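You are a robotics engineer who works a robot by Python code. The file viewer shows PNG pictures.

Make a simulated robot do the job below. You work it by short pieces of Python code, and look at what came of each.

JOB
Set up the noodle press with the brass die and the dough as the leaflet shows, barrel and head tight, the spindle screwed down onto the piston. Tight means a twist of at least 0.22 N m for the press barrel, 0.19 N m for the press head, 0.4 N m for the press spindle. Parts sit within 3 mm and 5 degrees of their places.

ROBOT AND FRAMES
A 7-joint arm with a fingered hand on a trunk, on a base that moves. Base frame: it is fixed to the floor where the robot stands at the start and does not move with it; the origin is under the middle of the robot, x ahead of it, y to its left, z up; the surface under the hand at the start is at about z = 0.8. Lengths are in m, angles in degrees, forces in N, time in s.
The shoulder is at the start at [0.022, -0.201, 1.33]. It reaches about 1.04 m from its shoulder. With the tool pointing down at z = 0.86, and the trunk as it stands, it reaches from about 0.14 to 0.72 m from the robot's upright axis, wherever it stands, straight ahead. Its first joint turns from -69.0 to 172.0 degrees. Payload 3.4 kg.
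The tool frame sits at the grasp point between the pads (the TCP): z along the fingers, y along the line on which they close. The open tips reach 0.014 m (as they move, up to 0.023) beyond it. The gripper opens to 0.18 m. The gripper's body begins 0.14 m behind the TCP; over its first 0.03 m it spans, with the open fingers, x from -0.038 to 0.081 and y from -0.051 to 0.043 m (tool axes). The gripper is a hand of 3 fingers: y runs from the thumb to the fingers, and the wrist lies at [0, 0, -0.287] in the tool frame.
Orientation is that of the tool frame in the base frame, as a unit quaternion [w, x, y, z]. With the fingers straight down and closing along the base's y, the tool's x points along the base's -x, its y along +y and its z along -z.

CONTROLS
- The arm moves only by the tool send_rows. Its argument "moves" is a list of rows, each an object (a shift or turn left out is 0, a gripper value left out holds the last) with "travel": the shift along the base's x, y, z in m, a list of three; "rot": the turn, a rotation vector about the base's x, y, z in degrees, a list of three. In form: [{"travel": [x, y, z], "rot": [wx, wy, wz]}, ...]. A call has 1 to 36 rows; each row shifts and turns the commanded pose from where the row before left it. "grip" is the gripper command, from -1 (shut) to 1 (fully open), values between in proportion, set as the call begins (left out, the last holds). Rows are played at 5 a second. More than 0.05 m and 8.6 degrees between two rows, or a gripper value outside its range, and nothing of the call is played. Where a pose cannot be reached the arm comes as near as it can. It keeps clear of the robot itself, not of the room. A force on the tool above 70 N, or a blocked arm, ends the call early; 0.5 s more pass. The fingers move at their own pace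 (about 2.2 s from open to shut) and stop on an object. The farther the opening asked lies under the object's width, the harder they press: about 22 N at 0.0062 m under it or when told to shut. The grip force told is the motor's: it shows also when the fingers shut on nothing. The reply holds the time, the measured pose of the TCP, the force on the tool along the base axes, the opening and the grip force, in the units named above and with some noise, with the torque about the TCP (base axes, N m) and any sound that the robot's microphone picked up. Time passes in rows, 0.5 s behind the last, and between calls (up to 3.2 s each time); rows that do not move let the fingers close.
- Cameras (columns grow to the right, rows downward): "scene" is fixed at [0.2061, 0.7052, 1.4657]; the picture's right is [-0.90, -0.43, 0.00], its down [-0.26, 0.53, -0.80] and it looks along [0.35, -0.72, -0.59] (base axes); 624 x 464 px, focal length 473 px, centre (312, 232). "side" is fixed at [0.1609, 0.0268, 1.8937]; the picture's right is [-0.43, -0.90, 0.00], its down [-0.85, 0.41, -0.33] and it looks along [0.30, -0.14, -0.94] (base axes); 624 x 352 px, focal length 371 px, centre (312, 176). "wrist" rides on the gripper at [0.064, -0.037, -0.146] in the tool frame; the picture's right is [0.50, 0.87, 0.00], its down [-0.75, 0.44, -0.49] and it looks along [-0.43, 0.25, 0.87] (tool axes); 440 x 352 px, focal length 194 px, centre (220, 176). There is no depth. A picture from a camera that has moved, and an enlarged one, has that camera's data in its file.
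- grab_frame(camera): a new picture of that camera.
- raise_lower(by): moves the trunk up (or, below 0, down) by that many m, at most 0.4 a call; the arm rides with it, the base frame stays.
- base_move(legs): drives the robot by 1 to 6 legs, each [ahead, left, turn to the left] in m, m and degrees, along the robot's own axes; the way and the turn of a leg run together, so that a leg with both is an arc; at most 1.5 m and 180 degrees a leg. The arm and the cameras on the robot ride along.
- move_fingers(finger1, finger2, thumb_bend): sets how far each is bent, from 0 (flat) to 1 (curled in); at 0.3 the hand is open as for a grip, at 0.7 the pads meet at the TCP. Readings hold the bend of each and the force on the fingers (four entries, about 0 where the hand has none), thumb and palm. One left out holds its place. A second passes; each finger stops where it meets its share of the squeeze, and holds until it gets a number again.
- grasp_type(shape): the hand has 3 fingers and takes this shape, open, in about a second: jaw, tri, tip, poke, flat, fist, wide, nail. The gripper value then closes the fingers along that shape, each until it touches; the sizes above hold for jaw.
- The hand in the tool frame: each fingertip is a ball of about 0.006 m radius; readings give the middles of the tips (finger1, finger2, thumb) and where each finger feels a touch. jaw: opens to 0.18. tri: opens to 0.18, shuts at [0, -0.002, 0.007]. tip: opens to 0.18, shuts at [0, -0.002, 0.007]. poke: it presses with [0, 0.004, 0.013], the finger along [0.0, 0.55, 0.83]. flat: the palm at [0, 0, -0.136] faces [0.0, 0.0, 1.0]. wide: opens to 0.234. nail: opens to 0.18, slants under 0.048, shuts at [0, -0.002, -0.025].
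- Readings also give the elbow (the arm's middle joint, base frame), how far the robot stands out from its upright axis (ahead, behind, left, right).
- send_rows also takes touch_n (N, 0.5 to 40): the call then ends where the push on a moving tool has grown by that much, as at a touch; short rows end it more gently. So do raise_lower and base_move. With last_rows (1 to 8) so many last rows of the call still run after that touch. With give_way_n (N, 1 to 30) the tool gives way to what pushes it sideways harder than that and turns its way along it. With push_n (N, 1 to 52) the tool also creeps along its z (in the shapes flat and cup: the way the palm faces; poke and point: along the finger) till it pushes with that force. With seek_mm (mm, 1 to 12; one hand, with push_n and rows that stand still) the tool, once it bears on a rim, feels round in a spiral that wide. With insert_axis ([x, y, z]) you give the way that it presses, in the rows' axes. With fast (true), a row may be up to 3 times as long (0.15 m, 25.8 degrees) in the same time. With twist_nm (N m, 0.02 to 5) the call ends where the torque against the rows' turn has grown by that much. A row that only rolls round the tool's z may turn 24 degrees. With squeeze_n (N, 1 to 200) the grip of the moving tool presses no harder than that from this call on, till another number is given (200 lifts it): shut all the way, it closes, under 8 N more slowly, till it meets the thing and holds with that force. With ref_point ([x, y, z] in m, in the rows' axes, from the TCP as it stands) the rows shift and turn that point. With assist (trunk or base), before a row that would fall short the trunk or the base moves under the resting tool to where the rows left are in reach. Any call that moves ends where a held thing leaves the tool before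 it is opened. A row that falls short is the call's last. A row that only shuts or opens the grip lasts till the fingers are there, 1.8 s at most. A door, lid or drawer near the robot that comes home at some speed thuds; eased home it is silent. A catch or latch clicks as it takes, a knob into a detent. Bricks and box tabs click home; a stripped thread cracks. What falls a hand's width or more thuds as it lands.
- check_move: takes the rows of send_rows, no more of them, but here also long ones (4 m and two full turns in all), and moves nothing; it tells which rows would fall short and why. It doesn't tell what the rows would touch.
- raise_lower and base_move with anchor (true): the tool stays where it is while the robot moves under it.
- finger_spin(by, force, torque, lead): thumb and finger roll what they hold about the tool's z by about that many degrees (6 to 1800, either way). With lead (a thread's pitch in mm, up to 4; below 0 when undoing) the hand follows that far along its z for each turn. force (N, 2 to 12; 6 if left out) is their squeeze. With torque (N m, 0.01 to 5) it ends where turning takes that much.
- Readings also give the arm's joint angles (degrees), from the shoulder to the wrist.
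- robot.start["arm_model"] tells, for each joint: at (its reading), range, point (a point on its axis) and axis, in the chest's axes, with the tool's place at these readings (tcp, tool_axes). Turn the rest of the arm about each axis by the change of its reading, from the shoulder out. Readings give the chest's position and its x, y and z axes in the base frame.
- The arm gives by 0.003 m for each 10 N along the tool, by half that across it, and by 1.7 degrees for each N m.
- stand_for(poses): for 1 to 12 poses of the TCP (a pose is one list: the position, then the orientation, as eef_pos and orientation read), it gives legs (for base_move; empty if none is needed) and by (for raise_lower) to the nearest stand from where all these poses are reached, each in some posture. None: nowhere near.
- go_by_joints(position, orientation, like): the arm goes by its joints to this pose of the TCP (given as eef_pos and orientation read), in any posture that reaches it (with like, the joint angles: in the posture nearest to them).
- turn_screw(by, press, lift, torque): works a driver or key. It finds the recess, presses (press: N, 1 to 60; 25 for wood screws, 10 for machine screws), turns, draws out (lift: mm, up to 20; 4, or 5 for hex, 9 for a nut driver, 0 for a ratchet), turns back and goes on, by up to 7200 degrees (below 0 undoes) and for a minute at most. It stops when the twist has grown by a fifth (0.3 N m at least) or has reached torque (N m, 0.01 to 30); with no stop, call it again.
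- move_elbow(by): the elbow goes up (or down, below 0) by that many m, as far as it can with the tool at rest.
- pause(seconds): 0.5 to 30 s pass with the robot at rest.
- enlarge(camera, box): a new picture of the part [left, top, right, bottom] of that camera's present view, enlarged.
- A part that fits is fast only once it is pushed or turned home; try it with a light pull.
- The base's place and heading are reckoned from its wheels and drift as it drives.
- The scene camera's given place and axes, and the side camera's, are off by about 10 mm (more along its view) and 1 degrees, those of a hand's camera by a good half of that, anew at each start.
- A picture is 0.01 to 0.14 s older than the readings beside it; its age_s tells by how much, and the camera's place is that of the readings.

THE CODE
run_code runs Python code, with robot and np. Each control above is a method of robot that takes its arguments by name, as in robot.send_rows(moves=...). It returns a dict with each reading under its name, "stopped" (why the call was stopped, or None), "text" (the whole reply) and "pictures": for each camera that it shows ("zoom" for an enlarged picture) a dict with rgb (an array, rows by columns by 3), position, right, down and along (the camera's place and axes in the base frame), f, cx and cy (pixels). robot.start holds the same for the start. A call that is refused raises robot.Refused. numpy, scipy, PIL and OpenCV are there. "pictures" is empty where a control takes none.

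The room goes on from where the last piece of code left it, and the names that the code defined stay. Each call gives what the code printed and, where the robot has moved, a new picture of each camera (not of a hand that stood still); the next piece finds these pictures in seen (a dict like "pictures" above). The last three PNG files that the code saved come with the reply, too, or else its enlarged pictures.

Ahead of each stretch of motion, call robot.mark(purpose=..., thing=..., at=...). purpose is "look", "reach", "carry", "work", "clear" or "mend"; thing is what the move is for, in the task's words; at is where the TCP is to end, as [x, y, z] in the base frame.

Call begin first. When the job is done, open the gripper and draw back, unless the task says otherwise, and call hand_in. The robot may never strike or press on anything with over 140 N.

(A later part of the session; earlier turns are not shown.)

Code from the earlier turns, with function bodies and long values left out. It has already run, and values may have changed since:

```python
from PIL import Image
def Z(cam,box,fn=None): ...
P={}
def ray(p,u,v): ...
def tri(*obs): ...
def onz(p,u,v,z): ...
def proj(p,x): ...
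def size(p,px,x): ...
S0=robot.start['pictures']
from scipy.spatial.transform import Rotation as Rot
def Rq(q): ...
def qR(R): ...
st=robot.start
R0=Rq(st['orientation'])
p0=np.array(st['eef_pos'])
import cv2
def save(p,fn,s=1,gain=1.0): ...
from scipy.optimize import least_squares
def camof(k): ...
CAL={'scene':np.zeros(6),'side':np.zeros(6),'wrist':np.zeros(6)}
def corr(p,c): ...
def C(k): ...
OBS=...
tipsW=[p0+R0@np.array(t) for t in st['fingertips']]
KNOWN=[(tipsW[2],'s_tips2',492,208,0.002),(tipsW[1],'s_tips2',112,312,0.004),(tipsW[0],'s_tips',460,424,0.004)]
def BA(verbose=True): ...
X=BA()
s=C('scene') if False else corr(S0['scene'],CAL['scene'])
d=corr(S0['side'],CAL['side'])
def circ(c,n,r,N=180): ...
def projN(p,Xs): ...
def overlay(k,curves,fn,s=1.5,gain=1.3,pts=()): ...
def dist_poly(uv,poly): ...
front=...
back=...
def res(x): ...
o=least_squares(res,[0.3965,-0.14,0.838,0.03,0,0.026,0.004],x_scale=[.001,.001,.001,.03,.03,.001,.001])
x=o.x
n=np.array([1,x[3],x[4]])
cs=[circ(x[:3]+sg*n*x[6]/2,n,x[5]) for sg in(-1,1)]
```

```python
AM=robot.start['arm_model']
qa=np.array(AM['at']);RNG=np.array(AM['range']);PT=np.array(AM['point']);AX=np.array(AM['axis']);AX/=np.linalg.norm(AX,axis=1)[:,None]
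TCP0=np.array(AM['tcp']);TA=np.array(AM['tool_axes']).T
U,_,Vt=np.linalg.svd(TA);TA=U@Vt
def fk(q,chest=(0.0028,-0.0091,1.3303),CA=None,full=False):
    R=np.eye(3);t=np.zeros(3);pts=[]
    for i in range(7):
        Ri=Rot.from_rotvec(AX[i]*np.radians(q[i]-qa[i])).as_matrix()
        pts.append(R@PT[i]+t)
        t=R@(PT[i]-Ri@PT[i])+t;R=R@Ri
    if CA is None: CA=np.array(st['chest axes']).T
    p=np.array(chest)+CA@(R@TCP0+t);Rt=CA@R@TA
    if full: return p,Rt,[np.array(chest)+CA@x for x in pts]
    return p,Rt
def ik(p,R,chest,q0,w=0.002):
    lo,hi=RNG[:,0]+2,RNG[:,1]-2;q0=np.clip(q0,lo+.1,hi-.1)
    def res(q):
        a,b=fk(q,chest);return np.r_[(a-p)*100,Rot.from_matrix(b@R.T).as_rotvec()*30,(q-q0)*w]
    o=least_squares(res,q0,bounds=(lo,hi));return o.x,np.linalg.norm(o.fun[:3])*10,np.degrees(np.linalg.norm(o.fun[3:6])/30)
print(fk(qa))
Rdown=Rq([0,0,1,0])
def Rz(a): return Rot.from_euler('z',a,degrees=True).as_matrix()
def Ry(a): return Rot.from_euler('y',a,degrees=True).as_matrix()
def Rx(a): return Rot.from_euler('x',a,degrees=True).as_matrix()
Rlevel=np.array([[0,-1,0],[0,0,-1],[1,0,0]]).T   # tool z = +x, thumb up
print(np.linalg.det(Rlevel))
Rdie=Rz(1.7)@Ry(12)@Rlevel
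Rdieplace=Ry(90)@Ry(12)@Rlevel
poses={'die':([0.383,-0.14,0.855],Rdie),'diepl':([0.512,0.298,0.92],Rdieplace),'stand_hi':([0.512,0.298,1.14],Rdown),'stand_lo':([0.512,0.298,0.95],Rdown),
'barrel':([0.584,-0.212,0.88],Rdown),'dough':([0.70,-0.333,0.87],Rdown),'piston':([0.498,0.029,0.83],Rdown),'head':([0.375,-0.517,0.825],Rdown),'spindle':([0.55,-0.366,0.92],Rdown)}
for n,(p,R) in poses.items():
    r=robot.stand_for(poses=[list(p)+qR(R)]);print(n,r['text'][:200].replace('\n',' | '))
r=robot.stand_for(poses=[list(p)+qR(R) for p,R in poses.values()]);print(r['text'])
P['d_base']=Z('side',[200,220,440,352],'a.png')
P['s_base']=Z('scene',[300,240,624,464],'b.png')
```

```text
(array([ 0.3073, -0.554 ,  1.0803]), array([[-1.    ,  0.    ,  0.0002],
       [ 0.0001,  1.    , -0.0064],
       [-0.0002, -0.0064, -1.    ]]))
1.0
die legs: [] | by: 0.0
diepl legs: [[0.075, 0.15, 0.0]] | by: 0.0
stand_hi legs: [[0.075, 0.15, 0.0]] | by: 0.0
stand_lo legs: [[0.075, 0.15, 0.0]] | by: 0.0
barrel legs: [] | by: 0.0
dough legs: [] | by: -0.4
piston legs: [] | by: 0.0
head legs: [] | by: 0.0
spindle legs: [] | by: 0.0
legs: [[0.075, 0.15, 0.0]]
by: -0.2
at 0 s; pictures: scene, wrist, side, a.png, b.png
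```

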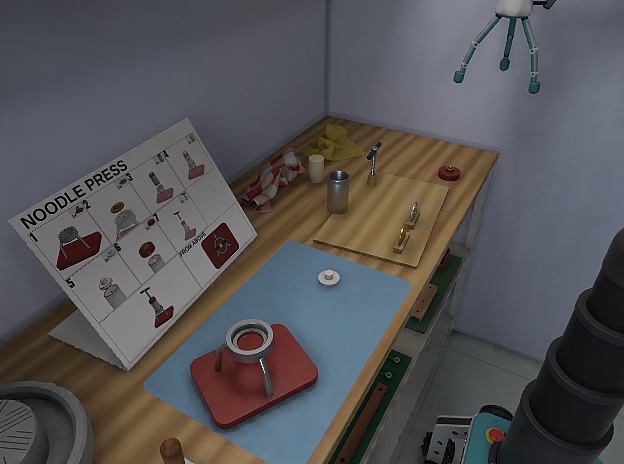

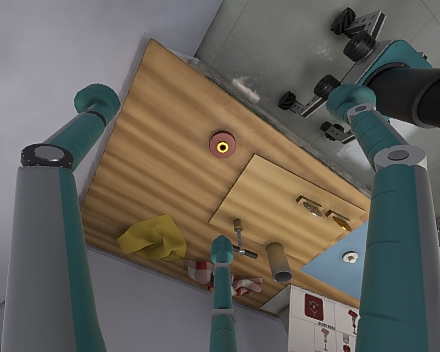

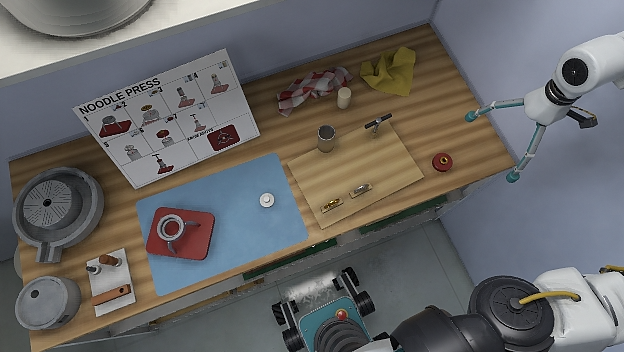

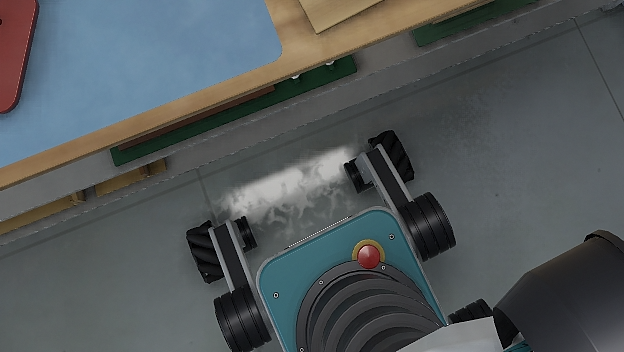

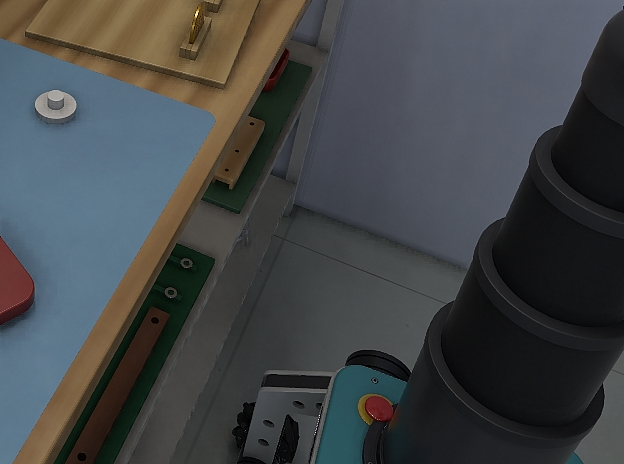

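```python
d=C('d_base');s=C('s_base')
print('table edge',[onz(d,*uv,0.80) for uv in [(0,190),(240,93),(470,3)]])
print('table edge s',[onz(s,*uv,0.80) for uv in [(40,464),(190,205),(308,5)]])
print('wheel front',[onz(d,*uv,0.06) for uv in [(197,225),(380,133)]])
print('corner floor',onz(s,292,214,0))
# shelf things
print('mat corner',tri((s,215,260),(d,356,72)), 'mat2',tri((s,238,213),(d,418,46)))
print('bolt',tri((s,187,263),(d,327,62)))
rng=np.random.default_rng(0)
def bestik(p,R,chest,n=6):
    best=None
    for i in range(n):
        q0=qa if i==0 else rng.uniform(RNG[:,0],RNG[:,1])*0.5+qa*0.5
        q,e,a=ik(np.array(p),R,chest,q0,w=0.0005)
        if best is None or e+a<best[1]+best[2]-0.05: best=(q,e,a)
        if e+a<0.1: break
    return best
for dx,dy,dz in [(0.04,0.2,-0.1),(0.05,0.18,-0.15),(0.075,0.15,-0.2)]:
    ch=np.array([0.0028+dx,-0.0091+dy,1.3303+dz]);print(dx,dy,dz)
    for n,(p,R) in poses.items():
        q,e,a=bestik(p,R,ch);print('  ',n,np.round(q),round(e,1),round(a,1),fk(q,ch,full=True)[2][3])
```

```text
table edge [array([0.3395, 0.304 , 0.8   ]), array([0.3228, 0.0238, 0.8   ]), array([ 0.3026, -0.2597,  0.8   ])]
table edge s [array([0.3511, 0.383 , 0.8   ]), array([0.3283, 0.0928, 0.8   ]), array([ 0.296 , -0.2901,  0.8   ])]
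wheel front [array([0.2503, 0.1891, 0.06  ]), array([ 0.2535, -0.1829,  0.06  ])]
corner floor [ 0.2712 -0.7144  0.    ]
mat corner (array([ 0.3286, -0.1462,  0.4528]), [0.0005, 0.0005]) mat2 (array([ 0.3238, -0.249 ,  0.4464]), [0.0001, 0.0001])
bolt (array([ 0.3589, -0.1122,  0.4678]), [0.001, 0.001])
0.04 0.2 -0.1
   die [  40.   87. -125.  123.  -80.  -77.  -37.] 0.0 0.0 [ 0.0784 -0.3839  1.1815]
   diepl [ 80.   9. -80.  74. -91. 100.  64.] 0.0 0.0 [ 0.4413 -0.0324  1.1668]
   stand_hi [103.   9. -77.  78. -81. 107. 161.] 0.0 0.0 [ 0.4363 -0.0335  1.319 ]
   stand_lo [ 82.  12. -78.  86. -99. 100. 163.] 0.0 0.0 [ 0.4419 -0.0473  1.1811]
   barrel [ 70.  64. -70.  80. -99.  90. 104.] 0.0 0.0 [ 0.2488 -0.3342  1.1731]
   dough [  80.   45.  -75.   26. -100.   87.   71.] 0.0 0.0 [ 0.3541 -0.2492  1.1844]
   piston [  64.   50.  -73.  105. -107.   91.  143.] 0.0 0.0 [ 0.3108 -0.2749  1.1203]
   head [ 54.  95. -78.  68. -78.  69.  61.] 0.0 0.0 [ 0.0661 -0.3874  1.2356]
   spindle [ 71.  74. -67.  69. -96.  92.  84.] 0.0 0.0 [ 0.1933 -0.3629  1.1979]
0.05 0.18 -0.15
   die [-43. -19.  40. 132. -89.  45. -81.] 0.0 0.0 [-0.1668  0.0856  0.8965]
   diepl [ 84.   7. -79.  73. -88. 103.  67.] 0.0 0.0 [ 0.4559 -0.0348  1.1446]
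   stand_hi [108.   6. -77.  73. -77. 109. 161.] 0.0 0.0 [ 0.4374 -0.0288  1.3046]
   stand_lo [ 88.   9. -78.  85. -94. 101. 165.] 0.0 0.0 [ 0.4568 -0.0478  1.169 ]
   barrel [ 74.  65. -69.  85. -98.  95. 108.] 0.0 0.0 [ 0.259  -0.3562  1.1376]
   dough [  82.   49.  -74.   38. -101.   92.   78.] 0.0 0.0 [ 0.3455 -0.292   1.1514]
   piston [  69.   48.  -73.  108. -103.   96.  147.] 0.0 0.0 [ 0.336  -0.2878  1.0899]
   head [ 58.  99. -76.  76. -80.  74.  65.] 0.0 0.0 [ 0.0486 -0.406   1.2046]
   spindle [ 75.  75. -65.  74. -96.  98.  88.] 0.0 0.0 [ 0.1969 -0.386   1.1597]
0.075 0.15 -0.2
   die [-52. -21.  37. 142. -88.  42. -79.] 1.1 0.2 [-0.1798  0.0685  0.8894]
   diepl [ 88.   3. -78.  73. -84. 105.  72.] 0.0 0.0 [ 0.4826 -0.0387  1.1234]
   stand_hi [114.   1. -76.  67. -72. 111. 162.] 0.0 0.0 [ 0.447  -0.0256  1.2912]
   stand_lo [ 94.   4. -78.  83. -88. 102. 169.] 0.0 0.0 [ 0.4817 -0.049   1.16  ]
   barrel [ 78.  66. -67.  92. -95. 101. 115.] 0.0 0.0 [ 0.2814 -0.3892  1.1015]
   dough [  84.   54.  -72.   52. -101.   98.   86.] 0.0 0.0 [ 0.3459 -0.3458  1.1141]
   piston [ 75.  45. -73. 113. -98. 100. 155.] 0.0 0.0 [ 0.3809 -0.3035  1.0619]
   head [ 61. 106. -74.  86. -81.  79.  70.] 0.0 0.0 [ 0.0347 -0.4298  1.1754]
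   spindle [ 78.  78. -62.  82. -95. 105.  93.] 0.0 0.0 [ 0.2083 -0.4209  1.1206]
at 0 s; pictures: none, as the robot has not moved
```

```python
LAST={'r':robot.start}
def upd(r,show=True):
    LAST['r']=r
    if show:
        print('stopped:',r['stopped']); 
        print(' | '.join(l for l in r['text'].split('\n') if not l.startswith(('stands out','chest axes','trunk travel','elbow'))))
    return r
def cur():
    r=LAST['r'];return np.array(r['eef_pos'],float),Rq(r['orientation'])
def mark(purpose,thing,at): robot.mark(purpose=purpose,thing=thing,at=[round(float(a),4) for a in at])
mark('reach','brass die',[0.383,-0.14,0.853])
r=upd(robot.base_move(legs=[[0.035,0.185,0]]))
r=upd(robot.raise_lower(by=-0.1))
```

```text
stopped: None
time_s: 1.7 | eef_pos: [0.3419, -0.385, 1.0738] | orientation: [-0.001, 0.001, 1.0, 0.004] | ft_force: [-1.0, 0.8, 0.4] | wrist_torque: [0.01, -0.04, 0.02] | finger_gap: 0.1799 | gripper_force: 0.0 | shape: jaw | bend: [0.3, 0.3, 0.3] | finger forces: [0.0, 0.0, 0.1, 0.0, 0.0, 0.0] | fingertips: [[0.0831, 0.0479, 0.0073], [-0.0826, 0.0477, 0.0068], [0.0004, -0.0963, 0.0068]] | joint angles: [63.1, 107.2, -65.5, 103.1, -82.8, 86.6, 87.5] | robot x, y, heading: [0.0322, 0.1815, 0.2] | chest position: [0.0377, 0.1729, 1.3305]
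stopped: None
time_s: 3.7 | eef_pos: [0.3406, -0.378, 0.9764] | orientation: [-0.003, 0.0, 1.0, 0.001] | ft_force: [0.2, -0.6, 0.0] | wrist_torque: [-0.01, 0.02, -0.02] | finger_gap: 0.1799 | gripper_force: 0.0 | shape: jaw | bend: [0.3, 0.3, 0.3] | finger forces: [0.0, 0.0, 0.1, 0.0, 0.1, 0.0] | fingertips: [[0.0831, 0.0479, 0.0073], [-0.0826, 0.0477, 0.0068], [0.0004, -0.0963, 0.0068]] | joint angles: [33.6, 118.3, -49.3, 105.7, -69.9, 70.4, 83.5] | robot x, y, heading: [0.0322, 0.1818, 0.2] | chest position: [0.0499, 0.1748, 1.2275]
at 4 s; pictures: scene, wrist, side
```

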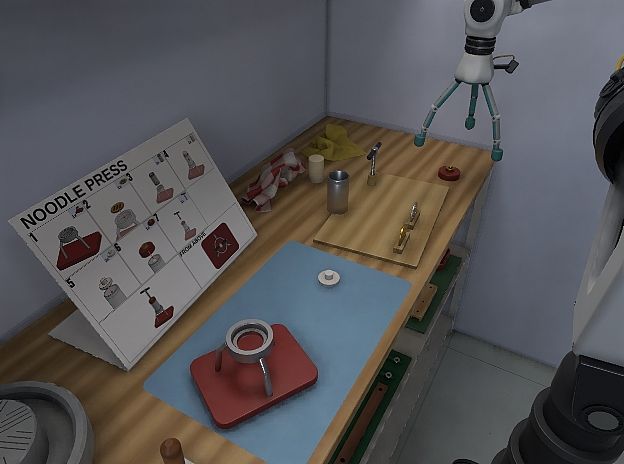

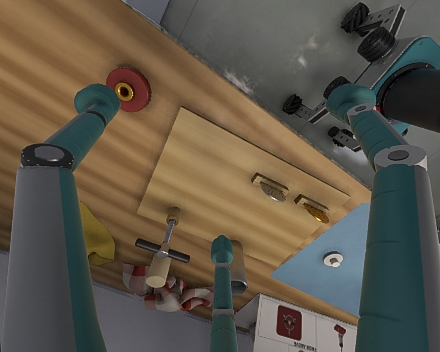

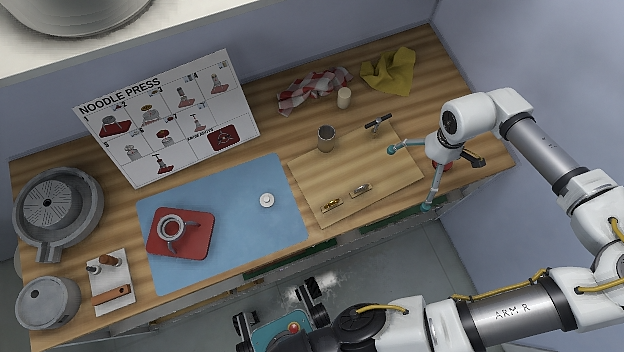

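```python
print(r['chest axes'],r['elbow'],r['trunk travel left (down, up)'],r['stands out'])
P['w1_die']=Z('wrist',[280,180,350,236]);save(P['w1_die'],'a.png',2,1.2)
P['w1_head']=Z('wrist',[98,58,198,138]);save(P['w1_head'],'b.png',2,1.2)
P['w1_spin']=Z('wrist',[120,200,230,290]);save(P['w1_spin'],'c.png',2,1.2)
P['w1_pist']=Z('wrist',[310,240,360,280])
print({k:v for k,v in P['w1_die'].items() if k!='rgb'})
for k,ns in {'w1_die':['hA','hB','hD','hAb','hBb'],'w1_head':['boss','bcorner'],'w1_spin':['spin','spinA','dough'],'w1_pist':['pist']}.items():
    for n in ns: print(k,n,2*proj(C(k),X[n]))
```

```text
[[0.9989, -0.0001, -0.0465], [0.0004, 1.0, 0.0065], [0.0465, -0.0065, 0.9989]] [0.0006, -0.3676, 1.3776] [-0.336, 0.206] [0.401, 0.279, 0.268, 0.671]
{'position': array([ 0.2793, -0.4173,  1.1211]), 'right': array([-0.4989,  0.8666,  0.0033]), 'down': array([0.7576, 0.4343, 0.4874]), 'along': array([ 0.421 ,  0.2457, -0.8731]), 'f': 1219.9, 'cx': -377.1, 'cy': -25.1, 'age_s': 0.016}
w1_die hA [287.0652 233.1035]
w1_die hB [634.1118 403.4673]
w1_die hD [210.6322 317.4177]
w1_die hAb [256.9234 181.5486]
w1_die hBb [597.5263 348.7374]
w1_head boss [222.667  303.7943]
w1_head bcorner [724.2903 429.9043]
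w1_spin spin [336.8726 435.3346]
w1_spin spinA [539.2568 471.5751]
w1_spin dough [287.9792 651.6819]
w1_pist pist [466.9819 445.1062]
at 4 s; pictures: a.png, b.png, c.png
```

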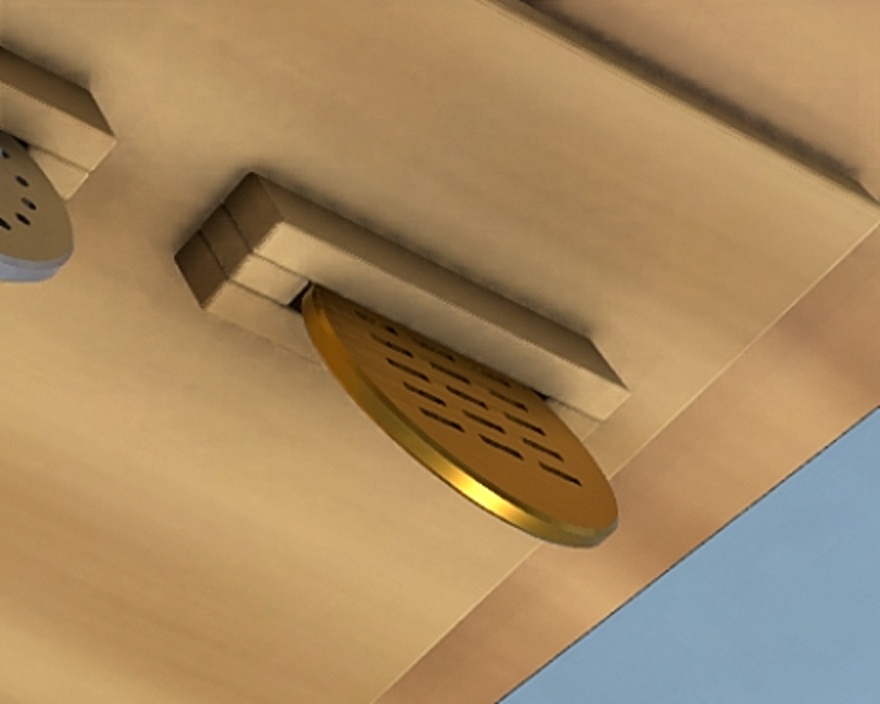

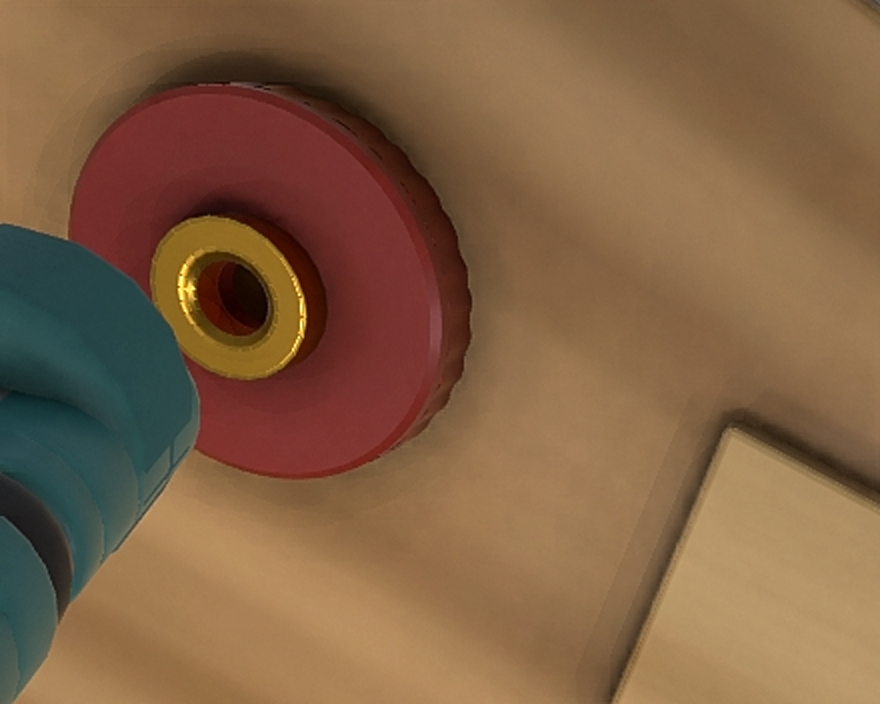

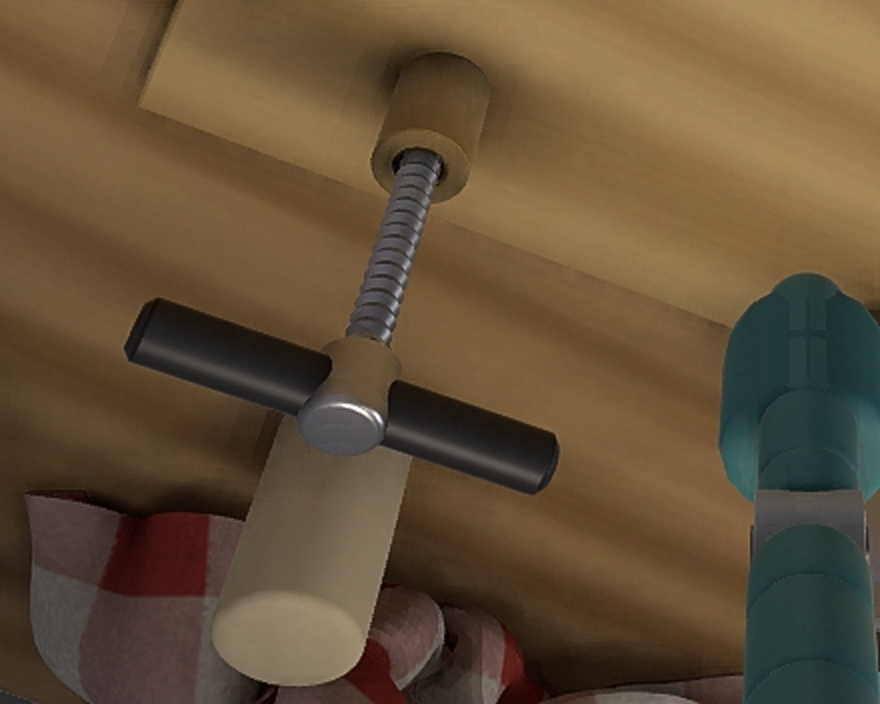

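```python
save(P['w1_pist'],'a.png',2,1.0)
def add(n,k,u,v,s=2): OBS.setdefault(n,[]).append((k,u/s,v/s))
add('hA','w1_die',282,223);add('hB','w1_die',629,390);add('hD','w1_die',204,308);add('hAb','w1_die',253,172);add('hBb','w1_die',591,338)
add('boss','w1_head',228,297);add('bcorner','w1_head',733,427);add('spin','w1_spin',342,428);add('dough','w1_spin',289,637)
OFF0=np.zeros(3)
def shift0(p,o):
    q=dict(p);Rr=Rz(np.degrees(o[2]));q['position']=Rr@p['position']+[o[0],o[1],0]
    for a in('right','down','along'): q[a]=Rr@p[a]
    return q
def Cx(k,cal,off):
    p=corr(P[k],cal[camof(k)])
    return shift0(p,off) if (k.startswith('w0') or k[0] in 'sd') else p
def C(k): return Cx(k,CAL,OFF0)
def BA(verbose=True,show=None):
    global OFF0
    names=[n for n in OBS if len(OBS[n])>1];X0=np.array([tri(*[(C(k),u,v) for k,u,v in OBS[n]])[0] for n in names])
    cams=['scene','side','wrist']
    views=sorted({k.split('_')[0] for n in names for k,u,v in OBS[n] if k[0]=='w'});nv=len(views)
    def res(x):
        cal={c:x[6*i:6*i+6] for i,c in enumerate(cams)};off=x[18:21];V=x[21:21+6*nv].reshape(-1,6);X=x[21+6*nv:].reshape(-1,3);r=[]
        cache={}
        def cc(k):
            if k not in cache:
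                p=Cx(k,cal,off)
                if k[0]=='w': p=corr(p,V[views.index(k.split('_')[0])])
                cache[k]=p
            return cache[k]
        for n,xx in zip(names,X):
            for k,u,v in OBS[n]:
                p=cc(k);d=(xx-p['position'])@p['along']
                r+=list((proj(p,xx)-[u,v])/p['f']*d/(0.0004 if k[0]=='w' else 0.0007))
        for w,k,u,v,s in KNOWN:
            p=corr(P[k],cal[camof(k)]);d=(w-p['position'])@p['along'];r+=list((proj(p,w)-[u,v])/p['f']*d/s)
        for c in cams:
            s=0.55 if c=='wrist' else 1
            r+=list(cal[c][:3]/(s*np.array([.006,.006,.012])))+list(cal[c][3:]/(s*np.radians(0.7)))
        r+=list(off/[.003,.003,np.radians(.4)])
        r+=list((V/np.array([.0003]*3+[np.radians(.05)]*3)).ravel())
        return np.array(r)
    o=least_squares(res,np.r_[CAL['scene'],CAL['side'],CAL['wrist'],OFF0,np.zeros(6*nv),X0.ravel()],x_scale=0.01)
    for i,c in enumerate(cams): CAL[c]=o.x[6*i:6*i+6]
    OFF0=o.x[18:21]
    cov=np.linalg.inv(o.jac.T@o.jac);sda=np.sqrt(np.diag(cov));sd=sda[21+6*nv:].reshape(-1,3)
    X=dict(zip(names,o.x[21+6*nv:].reshape(-1,3)))
    if verbose:
        print('cost',o.cost,'n',len(o.fun)-len(o.x),'off',OFF0)
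        for c in cams: print(c,CAL[c][:3],np.degrees(CAL[c][3:]))
        print('wrist sd',sda[12:15],np.degrees(sda[15:18]))
        for n,s in zip(names,sd):
            if show is None or n in show: print(n,X[n],s)
    return X
X=BA()
from scipy.interpolate import CubicSpline, PchipInterpolator
from scipy.spatial.transform import Slerp, RotationSpline
def rows_from(poses):
    out=[]
    for (pa,Ra),(pb,Rb) in zip(poses[:-1],poses[1:]):
        out.append({'travel':[round(float(a),5) for a in pb-pa],'rot':[round(float(a),3) for a in Rot.from_matrix(Rb@Ra.T).as_rotvec(degrees=True)]})
    return out
def path(wps,start=None,step=0.04,rstep=7.8,ease=True,nmin=2):
    """smooth path through way points [(p,R),...]; returns the list of poses"""
    pts=[start or cur()]+[(np.array(p,float),R) for p,R in wps]
    L=[0]
    for (pa,Ra),(pb,Rb) in zip(pts[:-1],pts[1:]):
        L.append(L[-1]+max(np.linalg.norm(pb-pa)/step,np.degrees(Rot.from_matrix(Rb@Ra.T).magnitude())/rstep,0.3))
    L=np.array(L);Pp=np.array([p for p,_ in pts]);f=PchipInterpolator(L,Pp) if len(pts)>2 else (lambda t:Pp[0]+np.outer(np.array(t)/L[-1],Pp[1]-Pp[0]))
    sl=Slerp(L,Rot.from_matrix([R for _,R in pts]))
    tt=np.linspace(0,L[-1],400);pp=f(tt);rr=sl(tt)
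    ds=np.maximum(np.linalg.norm(np.diff(pp,axis=0),axis=1)/step,np.degrees((rr[1:]*rr[:-1].inv()).magnitude())/rstep);S=np.r_[0,np.cumsum(ds+1e-9)]
    n=max(nmin,int(np.ceil(S[-1]+(1.4 if ease else 0))))
    w=np.ones(n)
    if ease and n>=4: w[0]=w[-1]=0.45;w[1]=w[-2]=0.85
    ts=np.clip(np.interp(np.r_[0,np.cumsum(w)]/w.sum()*S[-1],S,tt),0,L[-1])
    return list(zip(f(ts),sl(ts).as_matrix()))
def chk(poses):
    rows=rows_from(poses);t=robot.check_move(moves=rows[:36])['text'];print(len(rows),'rows;',t);return rows
def go(wps,check=True,show=True,pk={},**kw):
    rows=rows_from(path(wps,**pk))
    assert len(rows)<=36,len(rows)
    return upd(robot.send_rows(moves=rows,**kw),show)
def G(gap): return float(gap/0.09-1)
Rdie=Rz(1.7)@Ry(10)@Rlevel
pc,Rc=cur()
mid=Slerp([0,1],Rot.from_matrix([Rc,Rdie]))(0.6).as_matrix()
pl=path([([0.345,-0.22,0.945],mid),([0.345,-0.141,0.875],Rdie)]);rows=chk(pl)
for p,R in pl: print(p,p-0.287*R[:,2])
```

```text
cost 13.929693897793705 n 51 off [-0.0004 -0.0001 -0.0011]
scene [-0.0025  0.0035  0.007 ] [ 0.2608 -0.1022 -0.222 ]
side [-0.001  -0.0017 -0.0056] [-0.1999 -0.4078 -0.1268]
wrist [-0.0012  0.0012 -0.001 ] [-0.0104 -0.1461 -0.1742]
wrist sd [0.0029 0.0023 0.002 ] [0.2533 0.2388 0.2038]
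pist [0.4973 0.0275 0.8208] [0.0028 0.0038 0.0034]
boss [ 0.3736 -0.5198  0.8273] [0.002  0.0033 0.0024]
headtop [ 0.3734 -0.5199  0.8161] [0.0021 0.0033 0.0025]
ring [0.5124 0.2981 0.895 ] [0.0035 0.0049 0.0041]
barrel [ 0.5842 -0.2141  0.9017] [0.0025 0.0034 0.0032]
dough [ 0.7006 -0.3363  0.867 ] [0.0029 0.0035 0.0033]
spin [ 0.5495 -0.3677  0.9154] [0.0022 0.0032 0.0027]
spinA [ 0.5483 -0.3254  0.9073] [0.0023 0.0033 0.0029]
hA [ 0.3879 -0.1767  0.8237] [0.0022 0.0032 0.0029]
hB [ 0.3857 -0.1074  0.823 ] [0.0023 0.0033 0.003 ]
hC [ 0.4034 -0.1068  0.823 ] [0.0024 0.0034 0.0032]
hD [ 0.4061 -0.1762  0.8237] [0.0022 0.0032 0.003 ]
hBb [ 0.3853 -0.1074  0.8103] [0.0024 0.0034 0.003 ]
hAb [ 0.3879 -0.1764  0.8103] [0.0022 0.0033 0.0029]
bcorner [ 0.3557 -0.4441  0.8083] [0.002  0.0032 0.0025]
17 rows; would fall short: row 7, 8, 9, 10, 11, 12, 13, 14, 15, 16, 17 (row 7: joint 4 at its end (1 is at the shoulder); short by 0.01 m and 4.0 degrees; another posture of the arm reaches the last pose; with assist the robot looks for a place from which the rows are in reach)
fingertips at the last pose, as now bent (base frame): [[0.347, -0.224, 0.826], [0.341, -0.058, 0.827], [0.369, -0.141, 0.968]]
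[ 0.3406 -0.378   0.9764] [ 0.3423 -0.3786  1.2634]
[ 0.3409 -0.3693  0.9763] [ 0.3334 -0.3612  1.2631]
[ 0.3416 -0.3532  0.9756] [ 0.3156 -0.3297  1.2604]
[ 0.3423 -0.3348  0.9739] [ 0.2936 -0.2951  1.254 ]
[ 0.3429 -0.3169  0.9715] [ 0.2707 -0.2634  1.244 ]
[ 0.3435 -0.2995  0.9683] [ 0.2473 -0.2348  1.2309]
[ 0.344  -0.2827  0.9646] [ 0.2238 -0.2096  1.2147]
[ 0.3444 -0.2664  0.9603] [ 0.2006 -0.1878  1.1959]
[ 0.3447 -0.2507  0.9556] [ 0.1781 -0.1696  1.1747]
[ 0.3449 -0.2355  0.9506] [ 0.1566 -0.155   1.1516]
[ 0.345  -0.2209  0.9453] [ 0.1364 -0.144   1.1269]
[ 0.345  -0.2068  0.9388] [ 0.1181 -0.1366  1.0999]
[ 0.345  -0.1932  0.9299] [ 0.1019 -0.1325  1.0699]
[ 0.345  -0.1802  0.9191] [ 0.0881 -0.1317  1.0376]
[ 0.345  -0.1677  0.9068] [ 0.077  -0.134   1.0039]
[ 0.345  -0.1557  0.8934] [ 0.0687 -0.1391  0.9694]
[ 0.345  -0.146   0.8814] [ 0.0641 -0.1454  0.9401]
[ 0.345 -0.141  0.875] [ 0.0625 -0.1494  0.9248]
at 4 s; pictures: scene, wrist, side, a.png
```

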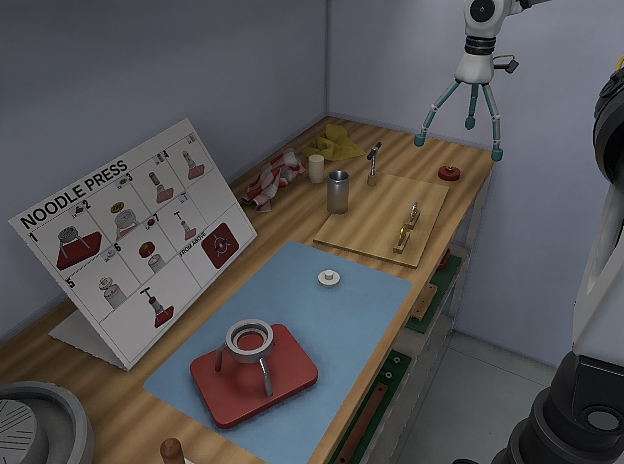

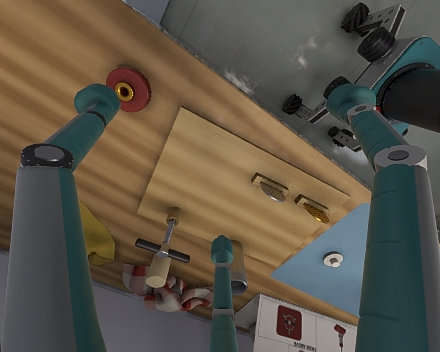

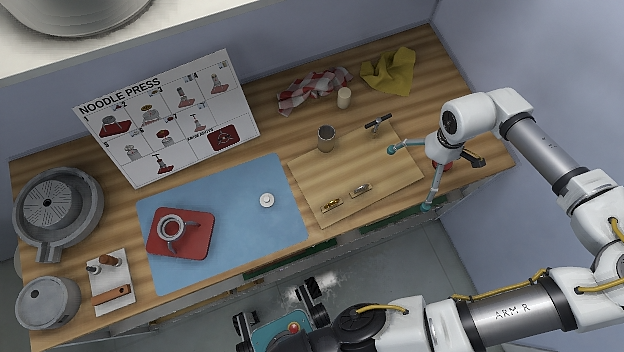

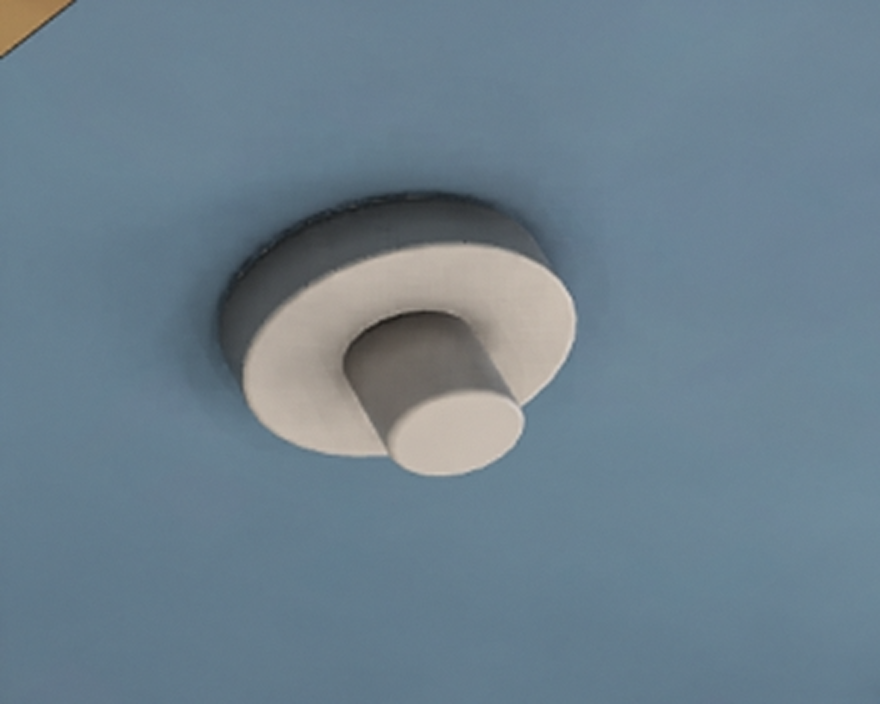

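```python
add('pist','w1_pist',456,433)
CH=np.array(LAST['r']['chest position']);CA=np.array(LAST['r']['chest axes']).T
_fk=fk
def fk(q,chest=None,CA=None,full=False):
    return _fk(q,np.array(LAST['r']['chest position']) if chest is None else chest,np.array(LAST['r']['chest axes']).T if CA is None else CA,full)
qn=np.array(LAST['r']['joint angles']);print(fk(qn,full=True))
SH=fk(qn,full=True)[2][1]
def simq(pl,q=None,pr=True):
    q=np.array(LAST['r']['joint angles']) if q is None else q
    for p,R in pl:
        q,e,a=ik(p,R,None,q,w=0.003)
        if pr: print(p,np.round(q),round(e,1),round(a,1),'wd',round(np.linalg.norm(p-0.287*R[:,2]-SH),3),'elb',fk(q,full=True)[2][3])
    return q
sl=Slerp([0,1],Rot.from_matrix([Rc,Rdie]))
pl=path([([0.35,-0.335,0.95],sl(0.5).as_matrix()),([0.348,-0.25,0.905],sl(0.85).as_matrix()),([0.345,-0.142,0.872],Rdie)]);rows=chk(pl)
simq(pl)
```

```text
(array([ 0.3428, -0.3717,  0.9791]), array([[-1.    ,  0.0001, -0.003 ],
       [ 0.0001,  1.    , -0.0038],
       [ 0.003 , -0.0037, -1.    ]]), [array([0.0688, 0.0575, 1.2273]), array([ 0.0688, -0.0174,  1.2273]), array([ 0.0406, -0.1191,  1.2741]), array([ 0.0039, -0.3678,  1.376 ]), array([ 0.1103, -0.4103,  1.3481]), array([ 0.3437, -0.3705,  1.2663]), array([ 0.3436, -0.3707,  1.2113])])
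17 rows; would fall short: row 13, 14, 15, 16, 17 (row 13: joint 2, 4, 5 at its end (1 is at the shoulder); short by 0.011 m and 3.0 degrees; another posture of the arm reaches the last pose; with assist the robot looks for a place from which the rows are in reach)
fingertips at the last pose, as now bent (base frame): [[0.347, -0.225, 0.823], [0.341, -0.059, 0.823], [0.369, -0.141, 0.965]]
[ 0.3406 -0.378   0.9764] [ 34. 118. -50. 105. -69.  70.  82.] 0.0 0.0 wd 0.454 elb [ 0.0031 -0.3681  1.3748]
[ 0.3416 -0.3778  0.976 ] [ 35. 119. -51. 107. -71.  68.  81.] 0.0 0.0 wd 0.442 elb [-0.0041 -0.365   1.3789]
[ 0.3433 -0.3762  0.9748] [ 37. 122. -54. 112. -75.  63.  81.] 0.0 0.0 wd 0.417 elb [-0.0178 -0.3587  1.3857]
[ 0.3452 -0.3726  0.9724] [ 40. 124. -56. 117. -80.  56.  80.] 0.0 0.0 wd 0.387 elb [-0.0333 -0.3513  1.3922]
[ 0.3468 -0.3674  0.9691] [ 42. 126. -59. 122. -87.  50.  81.] 0.0 0.0 wd 0.358 elb [-0.0478 -0.3439  1.3973]
[ 0.3481 -0.3609  0.9652] [ 44. 128. -62. 127. -95.  44.  83.] 0.0 0.0 wd 0.33 elb [-0.061  -0.3375  1.4   ]
[ 0.3491 -0.3534  0.9608] [  46.  129.  -66.  132. -105.   40.   86.] 0.0 0.0 wd 0.304 elb [-0.0743 -0.3332  1.3973]
[ 0.3497 -0.3452  0.956 ] [  50.  130.  -70.  136. -117.   37.   90.] 0.0 0.0 wd 0.283 elb [-0.0903 -0.3314  1.3859]
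[ 0.35   -0.3366  0.9509] [  56.  131.  -77.  140. -131.   35.   94.] 0.0 0.0 wd 0.269 elb [-0.1097 -0.33    1.367 ]
[ 0.3499 -0.3269  0.9452] [  81.  134.  -95.  142. -134.   38.   77.] 0.1 0.0 wd 0.261 elb [-0.1703 -0.3168  1.2751]
[ 0.3497 -0.3144  0.9377] [ 101.  143. -110.  142. -132.   37.   53.] 0.1 0.0 wd 0.259 elb [-0.2178 -0.2709  1.1749]
[ 0.3493 -0.299   0.9289] [  98.  145. -115.  142. -141.   26.   53.] 1.9 0.4 wd 0.264 elb [-0.2271 -0.2619  1.1852]
[ 0.3488 -0.2808  0.9193] [  96.  145. -120.  142. -155.   17.   59.] 4.7 0.9 wd 0.276 elb [-0.2288 -0.2609  1.1914]
[ 0.3482 -0.2597  0.9092] [  98.  145. -125.  141. -162.   11.   58.] 9.2 2.6 wd 0.292 elb [-0.2285 -0.2598  1.1829]
[ 0.3475 -0.2296  0.8975] [ 100.  145. -131.  138. -162.    2.   48.] 15.4 4.7 wd 0.308 elb [-0.227  -0.2581  1.1664]
[ 0.3464 -0.1916  0.8859] [ 101.  145. -145.  131. -130.  -15.    1.] 10.6 2.7 wd 0.319 elb [-0.229  -0.2532  1.1579]
[ 0.3455 -0.1592  0.8768] [ 102.  145. -145.  132. -142.  -15.   10.] 19.9 4.9 wd 0.328 elb [-0.2275 -0.2532  1.152 ]
[ 0.345 -0.142  0.872] [ 103.  145. -145.  133. -149.  -14.   15.] 25.3 6.1 wd 0.333 elb [-0.2267 -0.2532  1.1488]
at 4 s; pictures: scene, wrist, side
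```

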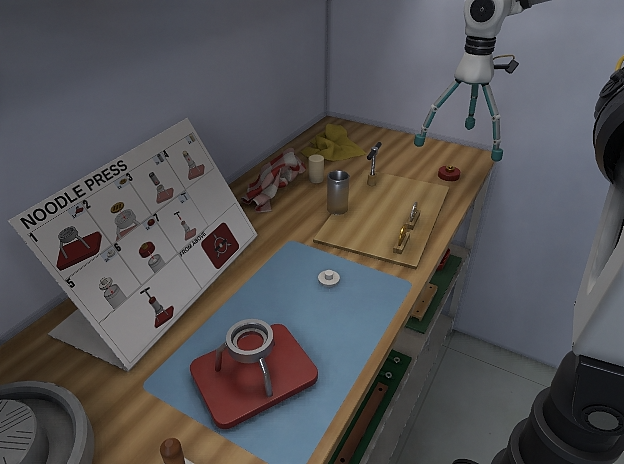

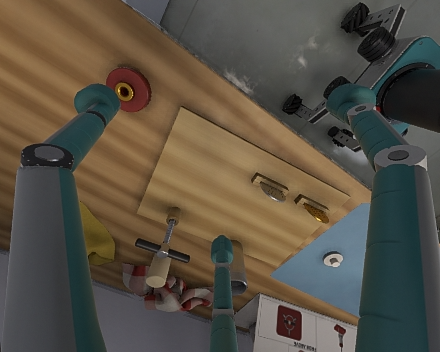

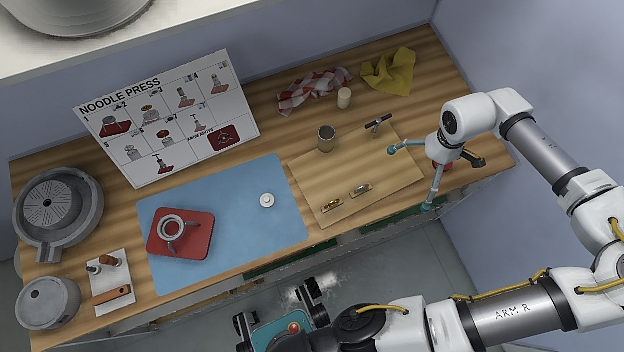

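```python
def allik(p,R,n=60,seed=0):
    rng=np.random.default_rng(seed);out=[]
    for i in range(n):
        q,e,a=ik(np.array(p),R,None,rng.uniform(RNG[:,0],RNG[:,1]),w=0.0002)
        if e<0.3 and a<0.1 and all(np.abs(q-o).max()>8 for o in out): out.append(q)
    return sorted(out,key=lambda q:(q[5]>0,q[0]))
for q in allik([0.345,-0.142,0.872],Rdie,50):
    print(np.round(q),'margin',round(np.minimum(q-RNG[:,0],RNG[:,1]-q).min()),'elb',fk(q,full=True)[2][3])
print()
for q in allik([0.512,0.298,0.94],Ry(90)@Ry(10)@Rlevel,25):
    print(np.round(q),'margin',round(np.minimum(q-RNG[:,0],RNG[:,1]-q).min()),'elb',fk(q,full=True)[2][3])
```

```text
[-64.  83. -22. 126. -89. -76. -40.] margin 2 elb [ 0.0255 -0.3977  1.1761]
[  4.  87. -94. 126. -86. -83. -39.] margin 18 elb [ 0.0681 -0.4002  1.1763]
[  37.   87. -127.  126.  -85.  -85.  -39.] margin 18 elb [ 0.0799 -0.4     1.176 ]
[  53.   85. -145.  126.  -85.  -87.  -39.] margin 2 elb [ 0.0906 -0.3995  1.1755]
[128.  95. 145. 126. -88. -79. -40.] margin 2 elb [ 0.0423 -0.3993  1.1765]
[154.  93. 118. 126. -87. -81. -39.] margin 16 elb [ 0.0578 -0.4     1.1765]
[ -63.    6.   11.  135.  -18.   12. -151.] margin 3 elb [-0.2665 -0.0608  1.0408]
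[ -58.   -4.   21.  129.  -52.   23. -117.] margin 8 elb [-0.2503  0.      1.0106]
[-45. -21.  39. 127. -75.  45. -98.] margin 2 elb [-0.187   0.1019  0.9637]

[  73.    6.  -67.   98.   83. -113.  -91.] margin 2 elb [ 0.4359 -0.0285  1.108 ]
[ 106.    6. -112.   77.  -63.   78.   63.] margin 29 elb [ 0.4472 -0.031   1.3028]
[ 127.   -6. -145.   82.  -24.   58.   43.] margin 2 elb [0.3989 0.0428 1.4182]
at 4 s; pictures: none, as the robot has not moved
```

```python
def jsim(qA,qB,n=12,tips=None):
    tips=np.array(LAST['r']['fingertips']) if tips is None else tips
    for t in np.linspace(0,1,n+1):
        q=qA+(qB-qA)*t;p,R,pts=fk(q,full=True);T=p+tips@R.T;i=T[:,2].argmin()
        print(round(t,2),'tcp',p,'z',R[:,2].round(2),'low tip',T[i],'wr',pts[5],'elb',pts[3])
pre=np.array([0.335,-0.142,0.905])
qB,e,a=ik(pre,Rdie,None,np.array([25,87,-110,126,-85,-85,-39.]),w=0.002);print(qB,e,a)
jsim(qn,qB)
```

```text
[  21.9191   91.77   -112.9878  131.2336  -87.8     -83.618   -39.9617] 0.0006998335958126396 0.00011991607041578955
0.0 tcp [ 0.3428 -0.3717  0.9791] z [-0. -0. -1.] low tip [ 0.4254 -0.324   0.9719] wr [ 0.3437 -0.3705  1.2663] elb [ 0.0039 -0.3678  1.376 ]
0.08 tcp [ 0.3678 -0.3573  0.9296] z [ 0.11  0.02 -0.99] low tip [ 0.2781 -0.3268  0.9132] wr [ 0.337  -0.3631  1.2151] elb [ 0.012  -0.3745  1.3627]
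0.17 tcp [ 0.3878 -0.3366  0.8869] z [ 0.22  0.05 -0.97] low tip [ 0.2964 -0.3238  0.8597] wr [ 0.3253 -0.3521  1.1668] elb [ 0.0196 -0.3805  1.349 ]
0.25 tcp [ 0.4028 -0.3109  0.8519] z [ 0.33  0.09 -0.94] low tip [ 0.3148 -0.3149  0.8133] wr [ 0.3091 -0.3379  1.1221] elb [ 0.0265 -0.3858  1.335 ]
0.33 tcp [ 0.4126 -0.2815  0.8256] z [ 0.43  0.14 -0.89] low tip [ 0.3326 -0.3006  0.7757] wr [ 0.2887 -0.3211  1.0816] elb [ 0.0329 -0.3903  1.3208]
0.42 tcp [ 0.4175 -0.2503  0.8083] z [ 0.53  0.18 -0.83] low tip [ 0.3491 -0.2822  0.7487] wr [ 0.2648 -0.3021  1.0461] elb [ 0.0387 -0.3942  1.3064]
0.5 tcp [ 0.4176 -0.2193  0.8005] z [ 0.63  0.22 -0.75] low tip [ 0.3633 -0.2617  0.7333] wr [ 0.2379 -0.2813  1.0158] elb [ 0.0438 -0.3973  1.2919]
0.58 tcp [ 0.4133 -0.1908  0.8016] z [ 0.71  0.24 -0.66] low tip [ 0.3741 -0.2415  0.7299] wr [ 0.2087 -0.2594  0.9911] elb [ 0.0484 -0.3997  1.2774]
0.67 tcp [ 0.4049 -0.1667  0.8111] z [ 0.79  0.24 -0.56] low tip [ 0.3802 -0.2244  0.7382] wr [ 0.1778 -0.2369  0.9723] elb [ 0.0523 -0.4016  1.263 ]
0.75 tcp [ 0.3927 -0.1487  0.8277] z [ 0.86  0.23 -0.46] low tip [ 0.3805 -0.2128  0.757 ] wr [ 0.146  -0.2142  0.9594] elb [ 0.0557 -0.4028  1.2486]
0.83 tcp [ 0.377  -0.1382  0.85  ] z [ 0.92  0.19 -0.36] low tip [ 0.3738 -0.2086  0.7845] wr [ 0.114  -0.1919  0.9523] elb [ 0.0586 -0.4034  1.2343]
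0.92 tcp [ 0.3578 -0.136   0.8763] z [ 0.96  0.12 -0.26] low tip [ 0.3593 -0.2128  0.8184] wr [ 0.0825 -0.1705  0.9509] elb [ 0.0609 -0.4034  1.2203]
1.0 tcp [ 0.335 -0.142  0.905] z [ 0.98  0.03 -0.17] low tip [ 0.3363 -0.2251  0.8566] wr [ 0.0522 -0.1503  0.9547] elb [ 0.0627 -0.4029  1.2064]
at 4 s; pictures: none, as the robot has not moved
```

```python
def jplan(qA,qB,clear,K=2,N=20,wt=1.0):
    ts=np.linspace(0,1,N+1);B=np.array([np.sin((k+1)*np.pi*ts) for k in range(K)]).T
    def Q(x): return qA+np.outer(ts,qB-qA)+B@x.reshape(K,7)
    def res(x):
        qs=Q(x);F=[fk(q) for q in qs];ps=np.array([f[0] for f in F]);r=list((np.diff(qs,axis=0)*0.02).ravel())+list((np.diff(ps,axis=0)*8*wt).ravel())
        for (p,R),t in zip(F,ts): r+=list(np.maximum(0,clear(p,R,t))*150)
        r+=list((np.maximum(0,qs-(RNG[:,1]-8))+np.maximum(0,(RNG[:,0]+8)-qs)).ravel()*0.3)
        return np.array(r)
    o=least_squares(res,np.zeros(K*7),x_scale=10,max_nfev=40)
    tt=np.linspace(0,1,201);return qA+np.outer(tt,qB-qA)+np.array([np.sin((k+1)*np.pi*tt) for k in range(K)]).T@o.x.reshape(K,7)
def sample(qs,pA=None,pB=None,step=0.04,rstep=7.8):
    F=[fk(q) for q in qs];ps=np.array([f[0] for f in F]);Rs=Rot.from_matrix([f[1] for f in F]);t=np.linspace(0,1,len(qs))
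    if pA is not None:
        ps=ps+np.outer(1-t,pA[0]-ps[0]);Rs=Rot.from_rotvec(np.outer(1-t,Rot.from_matrix(pA[1]@F[0][1].T).as_rotvec()))*Rs
    ds=np.maximum(np.linalg.norm(np.diff(ps,axis=0),axis=1)/step,np.degrees((Rs[1:]*Rs[:-1].inv()).magnitude())/rstep);S=np.r_[0,np.cumsum(ds)]
    n=int(np.ceil(S[-1]+1.4));w=np.ones(n);w[0]=w[-1]=0.45;w[1]=w[-2]=0.85
    ts=np.clip(np.interp(np.r_[0,np.cumsum(w)]/w.sum()*S[-1],S,t),0,1);sl=Slerp(t,Rs)
    return [(np.array([np.interp(a,t,ps[:,i]) for i in range(3)]),sl(a).as_matrix()) for a in ts],[qs[int(round(a*(len(qs)-1)))] for a in ts]
tipsO=np.array(LAST['r']['fingertips']);tipsH=tipsO*[0.45,0.45,1]+[0,0,0.008]
def clear(p,R,t):
    tp=tipsO+(tipsH-tipsO)*min(1,t*2.5);T=p+tp@R.T
    zmin=0.86+0.065*np.clip((T[:,0]-0.35)/0.04,0,1)+0.04*np.clip((T[:,0]-0.46)/0.04,0,1)
    return zmin-T[:,2]
pre=np.array([0.335,-0.142,0.885])
qB,e,a=ik(pre,Rdie,None,np.array([25,87,-110,126,-85,-85,-39.]),w=0.002)
qs=jplan(qn,qB,clear);pl,qq=sample(qs,cur())
for (p,R),q in zip(pl,qq): print(p,R[:,2].round(2),np.round(q),round((p+tipsH@R.T)[:,2].min(),3))
rows=chk(pl)
```

```text
[ 0.3406 -0.378   0.9764] [-0.01  0.   -1.  ] [ 34. 118. -49. 106. -70.  70.  84.] 0.961
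[ 0.3417 -0.3751  0.974 ] [ 0.01 -0.01 -1.  ] [ 34. 119. -50. 107. -71.  68.  81.] 0.958
[ 0.3437 -0.3688  0.9697] [ 0.05 -0.03 -1.  ] [ 35. 120. -51. 110. -72.  65.  77.] 0.952
[ 0.3459 -0.3604  0.9648] [ 0.1  -0.05 -0.99] [ 36. 121. -53. 113. -74.  61.  73.] 0.945
[ 0.3478 -0.3511  0.9599] [ 0.15 -0.06 -0.99] [ 37. 122. -55. 116. -76.  57.  68.] 0.938
[ 0.3493 -0.3412  0.9545] [ 0.2  -0.07 -0.98] [ 37. 124. -57. 119. -78.  52.  63.] 0.931
[ 0.3502 -0.3307  0.9486] [ 0.25 -0.07 -0.96] [ 38. 125. -59. 122. -80.  46.  57.] 0.923
[ 0.3507 -0.3198  0.942 ] [ 0.31 -0.06 -0.95] [ 38. 126. -62. 125. -82.  40.  52.] 0.915
[ 0.3505 -0.3085  0.9347] [ 0.37 -0.05 -0.93] [ 38. 127. -65. 127. -84.  34.  46.] 0.907
[ 0.3496 -0.2968  0.9271] [ 0.43 -0.02 -0.9 ] [ 38. 128. -69. 130. -86.  27.  40.] 0.898
[ 0.3482 -0.2845  0.9195] [ 0.49  0.   -0.87] [ 37. 129. -73. 131. -89.  18.  34.] 0.889
[ 0.3462 -0.2716  0.9125] [ 0.56  0.04 -0.83] [ 36. 130. -78. 132. -91.   8.  27.] 0.881
[ 0.344  -0.2579  0.9068] [ 0.63  0.08 -0.78] [ 34. 129. -83. 133. -93.  -2.  20.] 0.875
[ 0.3421 -0.2432  0.903 ] [ 0.7   0.12 -0.71] [ 32. 127. -88. 133. -94. -14.  12.] 0.87
[ 0.3408 -0.2271  0.901 ] [ 0.77  0.15 -0.62] [ 30. 125. -94. 133. -95. -26.   4.] 0.869
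[ 0.3408 -0.2095  0.9002] [ 0.83  0.17 -0.52] [ 28. 120. -99. 132. -94. -38.  -5.] 0.869
[ 0.3418 -0.1903  0.8994] [ 0.89  0.17 -0.41] [  26.  113. -104.  131.  -93.  -51.  -14.] 0.87
[ 0.3423 -0.1696  0.8962] [ 0.94  0.14 -0.3 ] [  24.  104. -108.  130.  -91.  -65.  -24.] 0.869
[ 0.3393 -0.1513  0.8898] [ 0.97  0.08 -0.21] [  23.   94. -112.  129.  -89.  -78.  -34.] 0.865
[ 0.335 -0.142  0.885] [ 0.98  0.03 -0.17] [  22.   89. -113.  128.  -87.  -85.  -40.] 0.861
19 rows; would fall short: row 16, 17, 18, 19 (row 16: joint 2 at its end (1 is at the shoulder); short by 0.014 m and 6.0 degrees; another posture of the arm reaches the last pose; with assist the robot looks for a place from which the rows are in reach)
fingertips at the last pose, as now bent (base frame): [[0.337, -0.225, 0.836], [0.331, -0.059, 0.836], [0.359, -0.141, 0.978]]
at 4 s; pictures: scene, wrist, side
```

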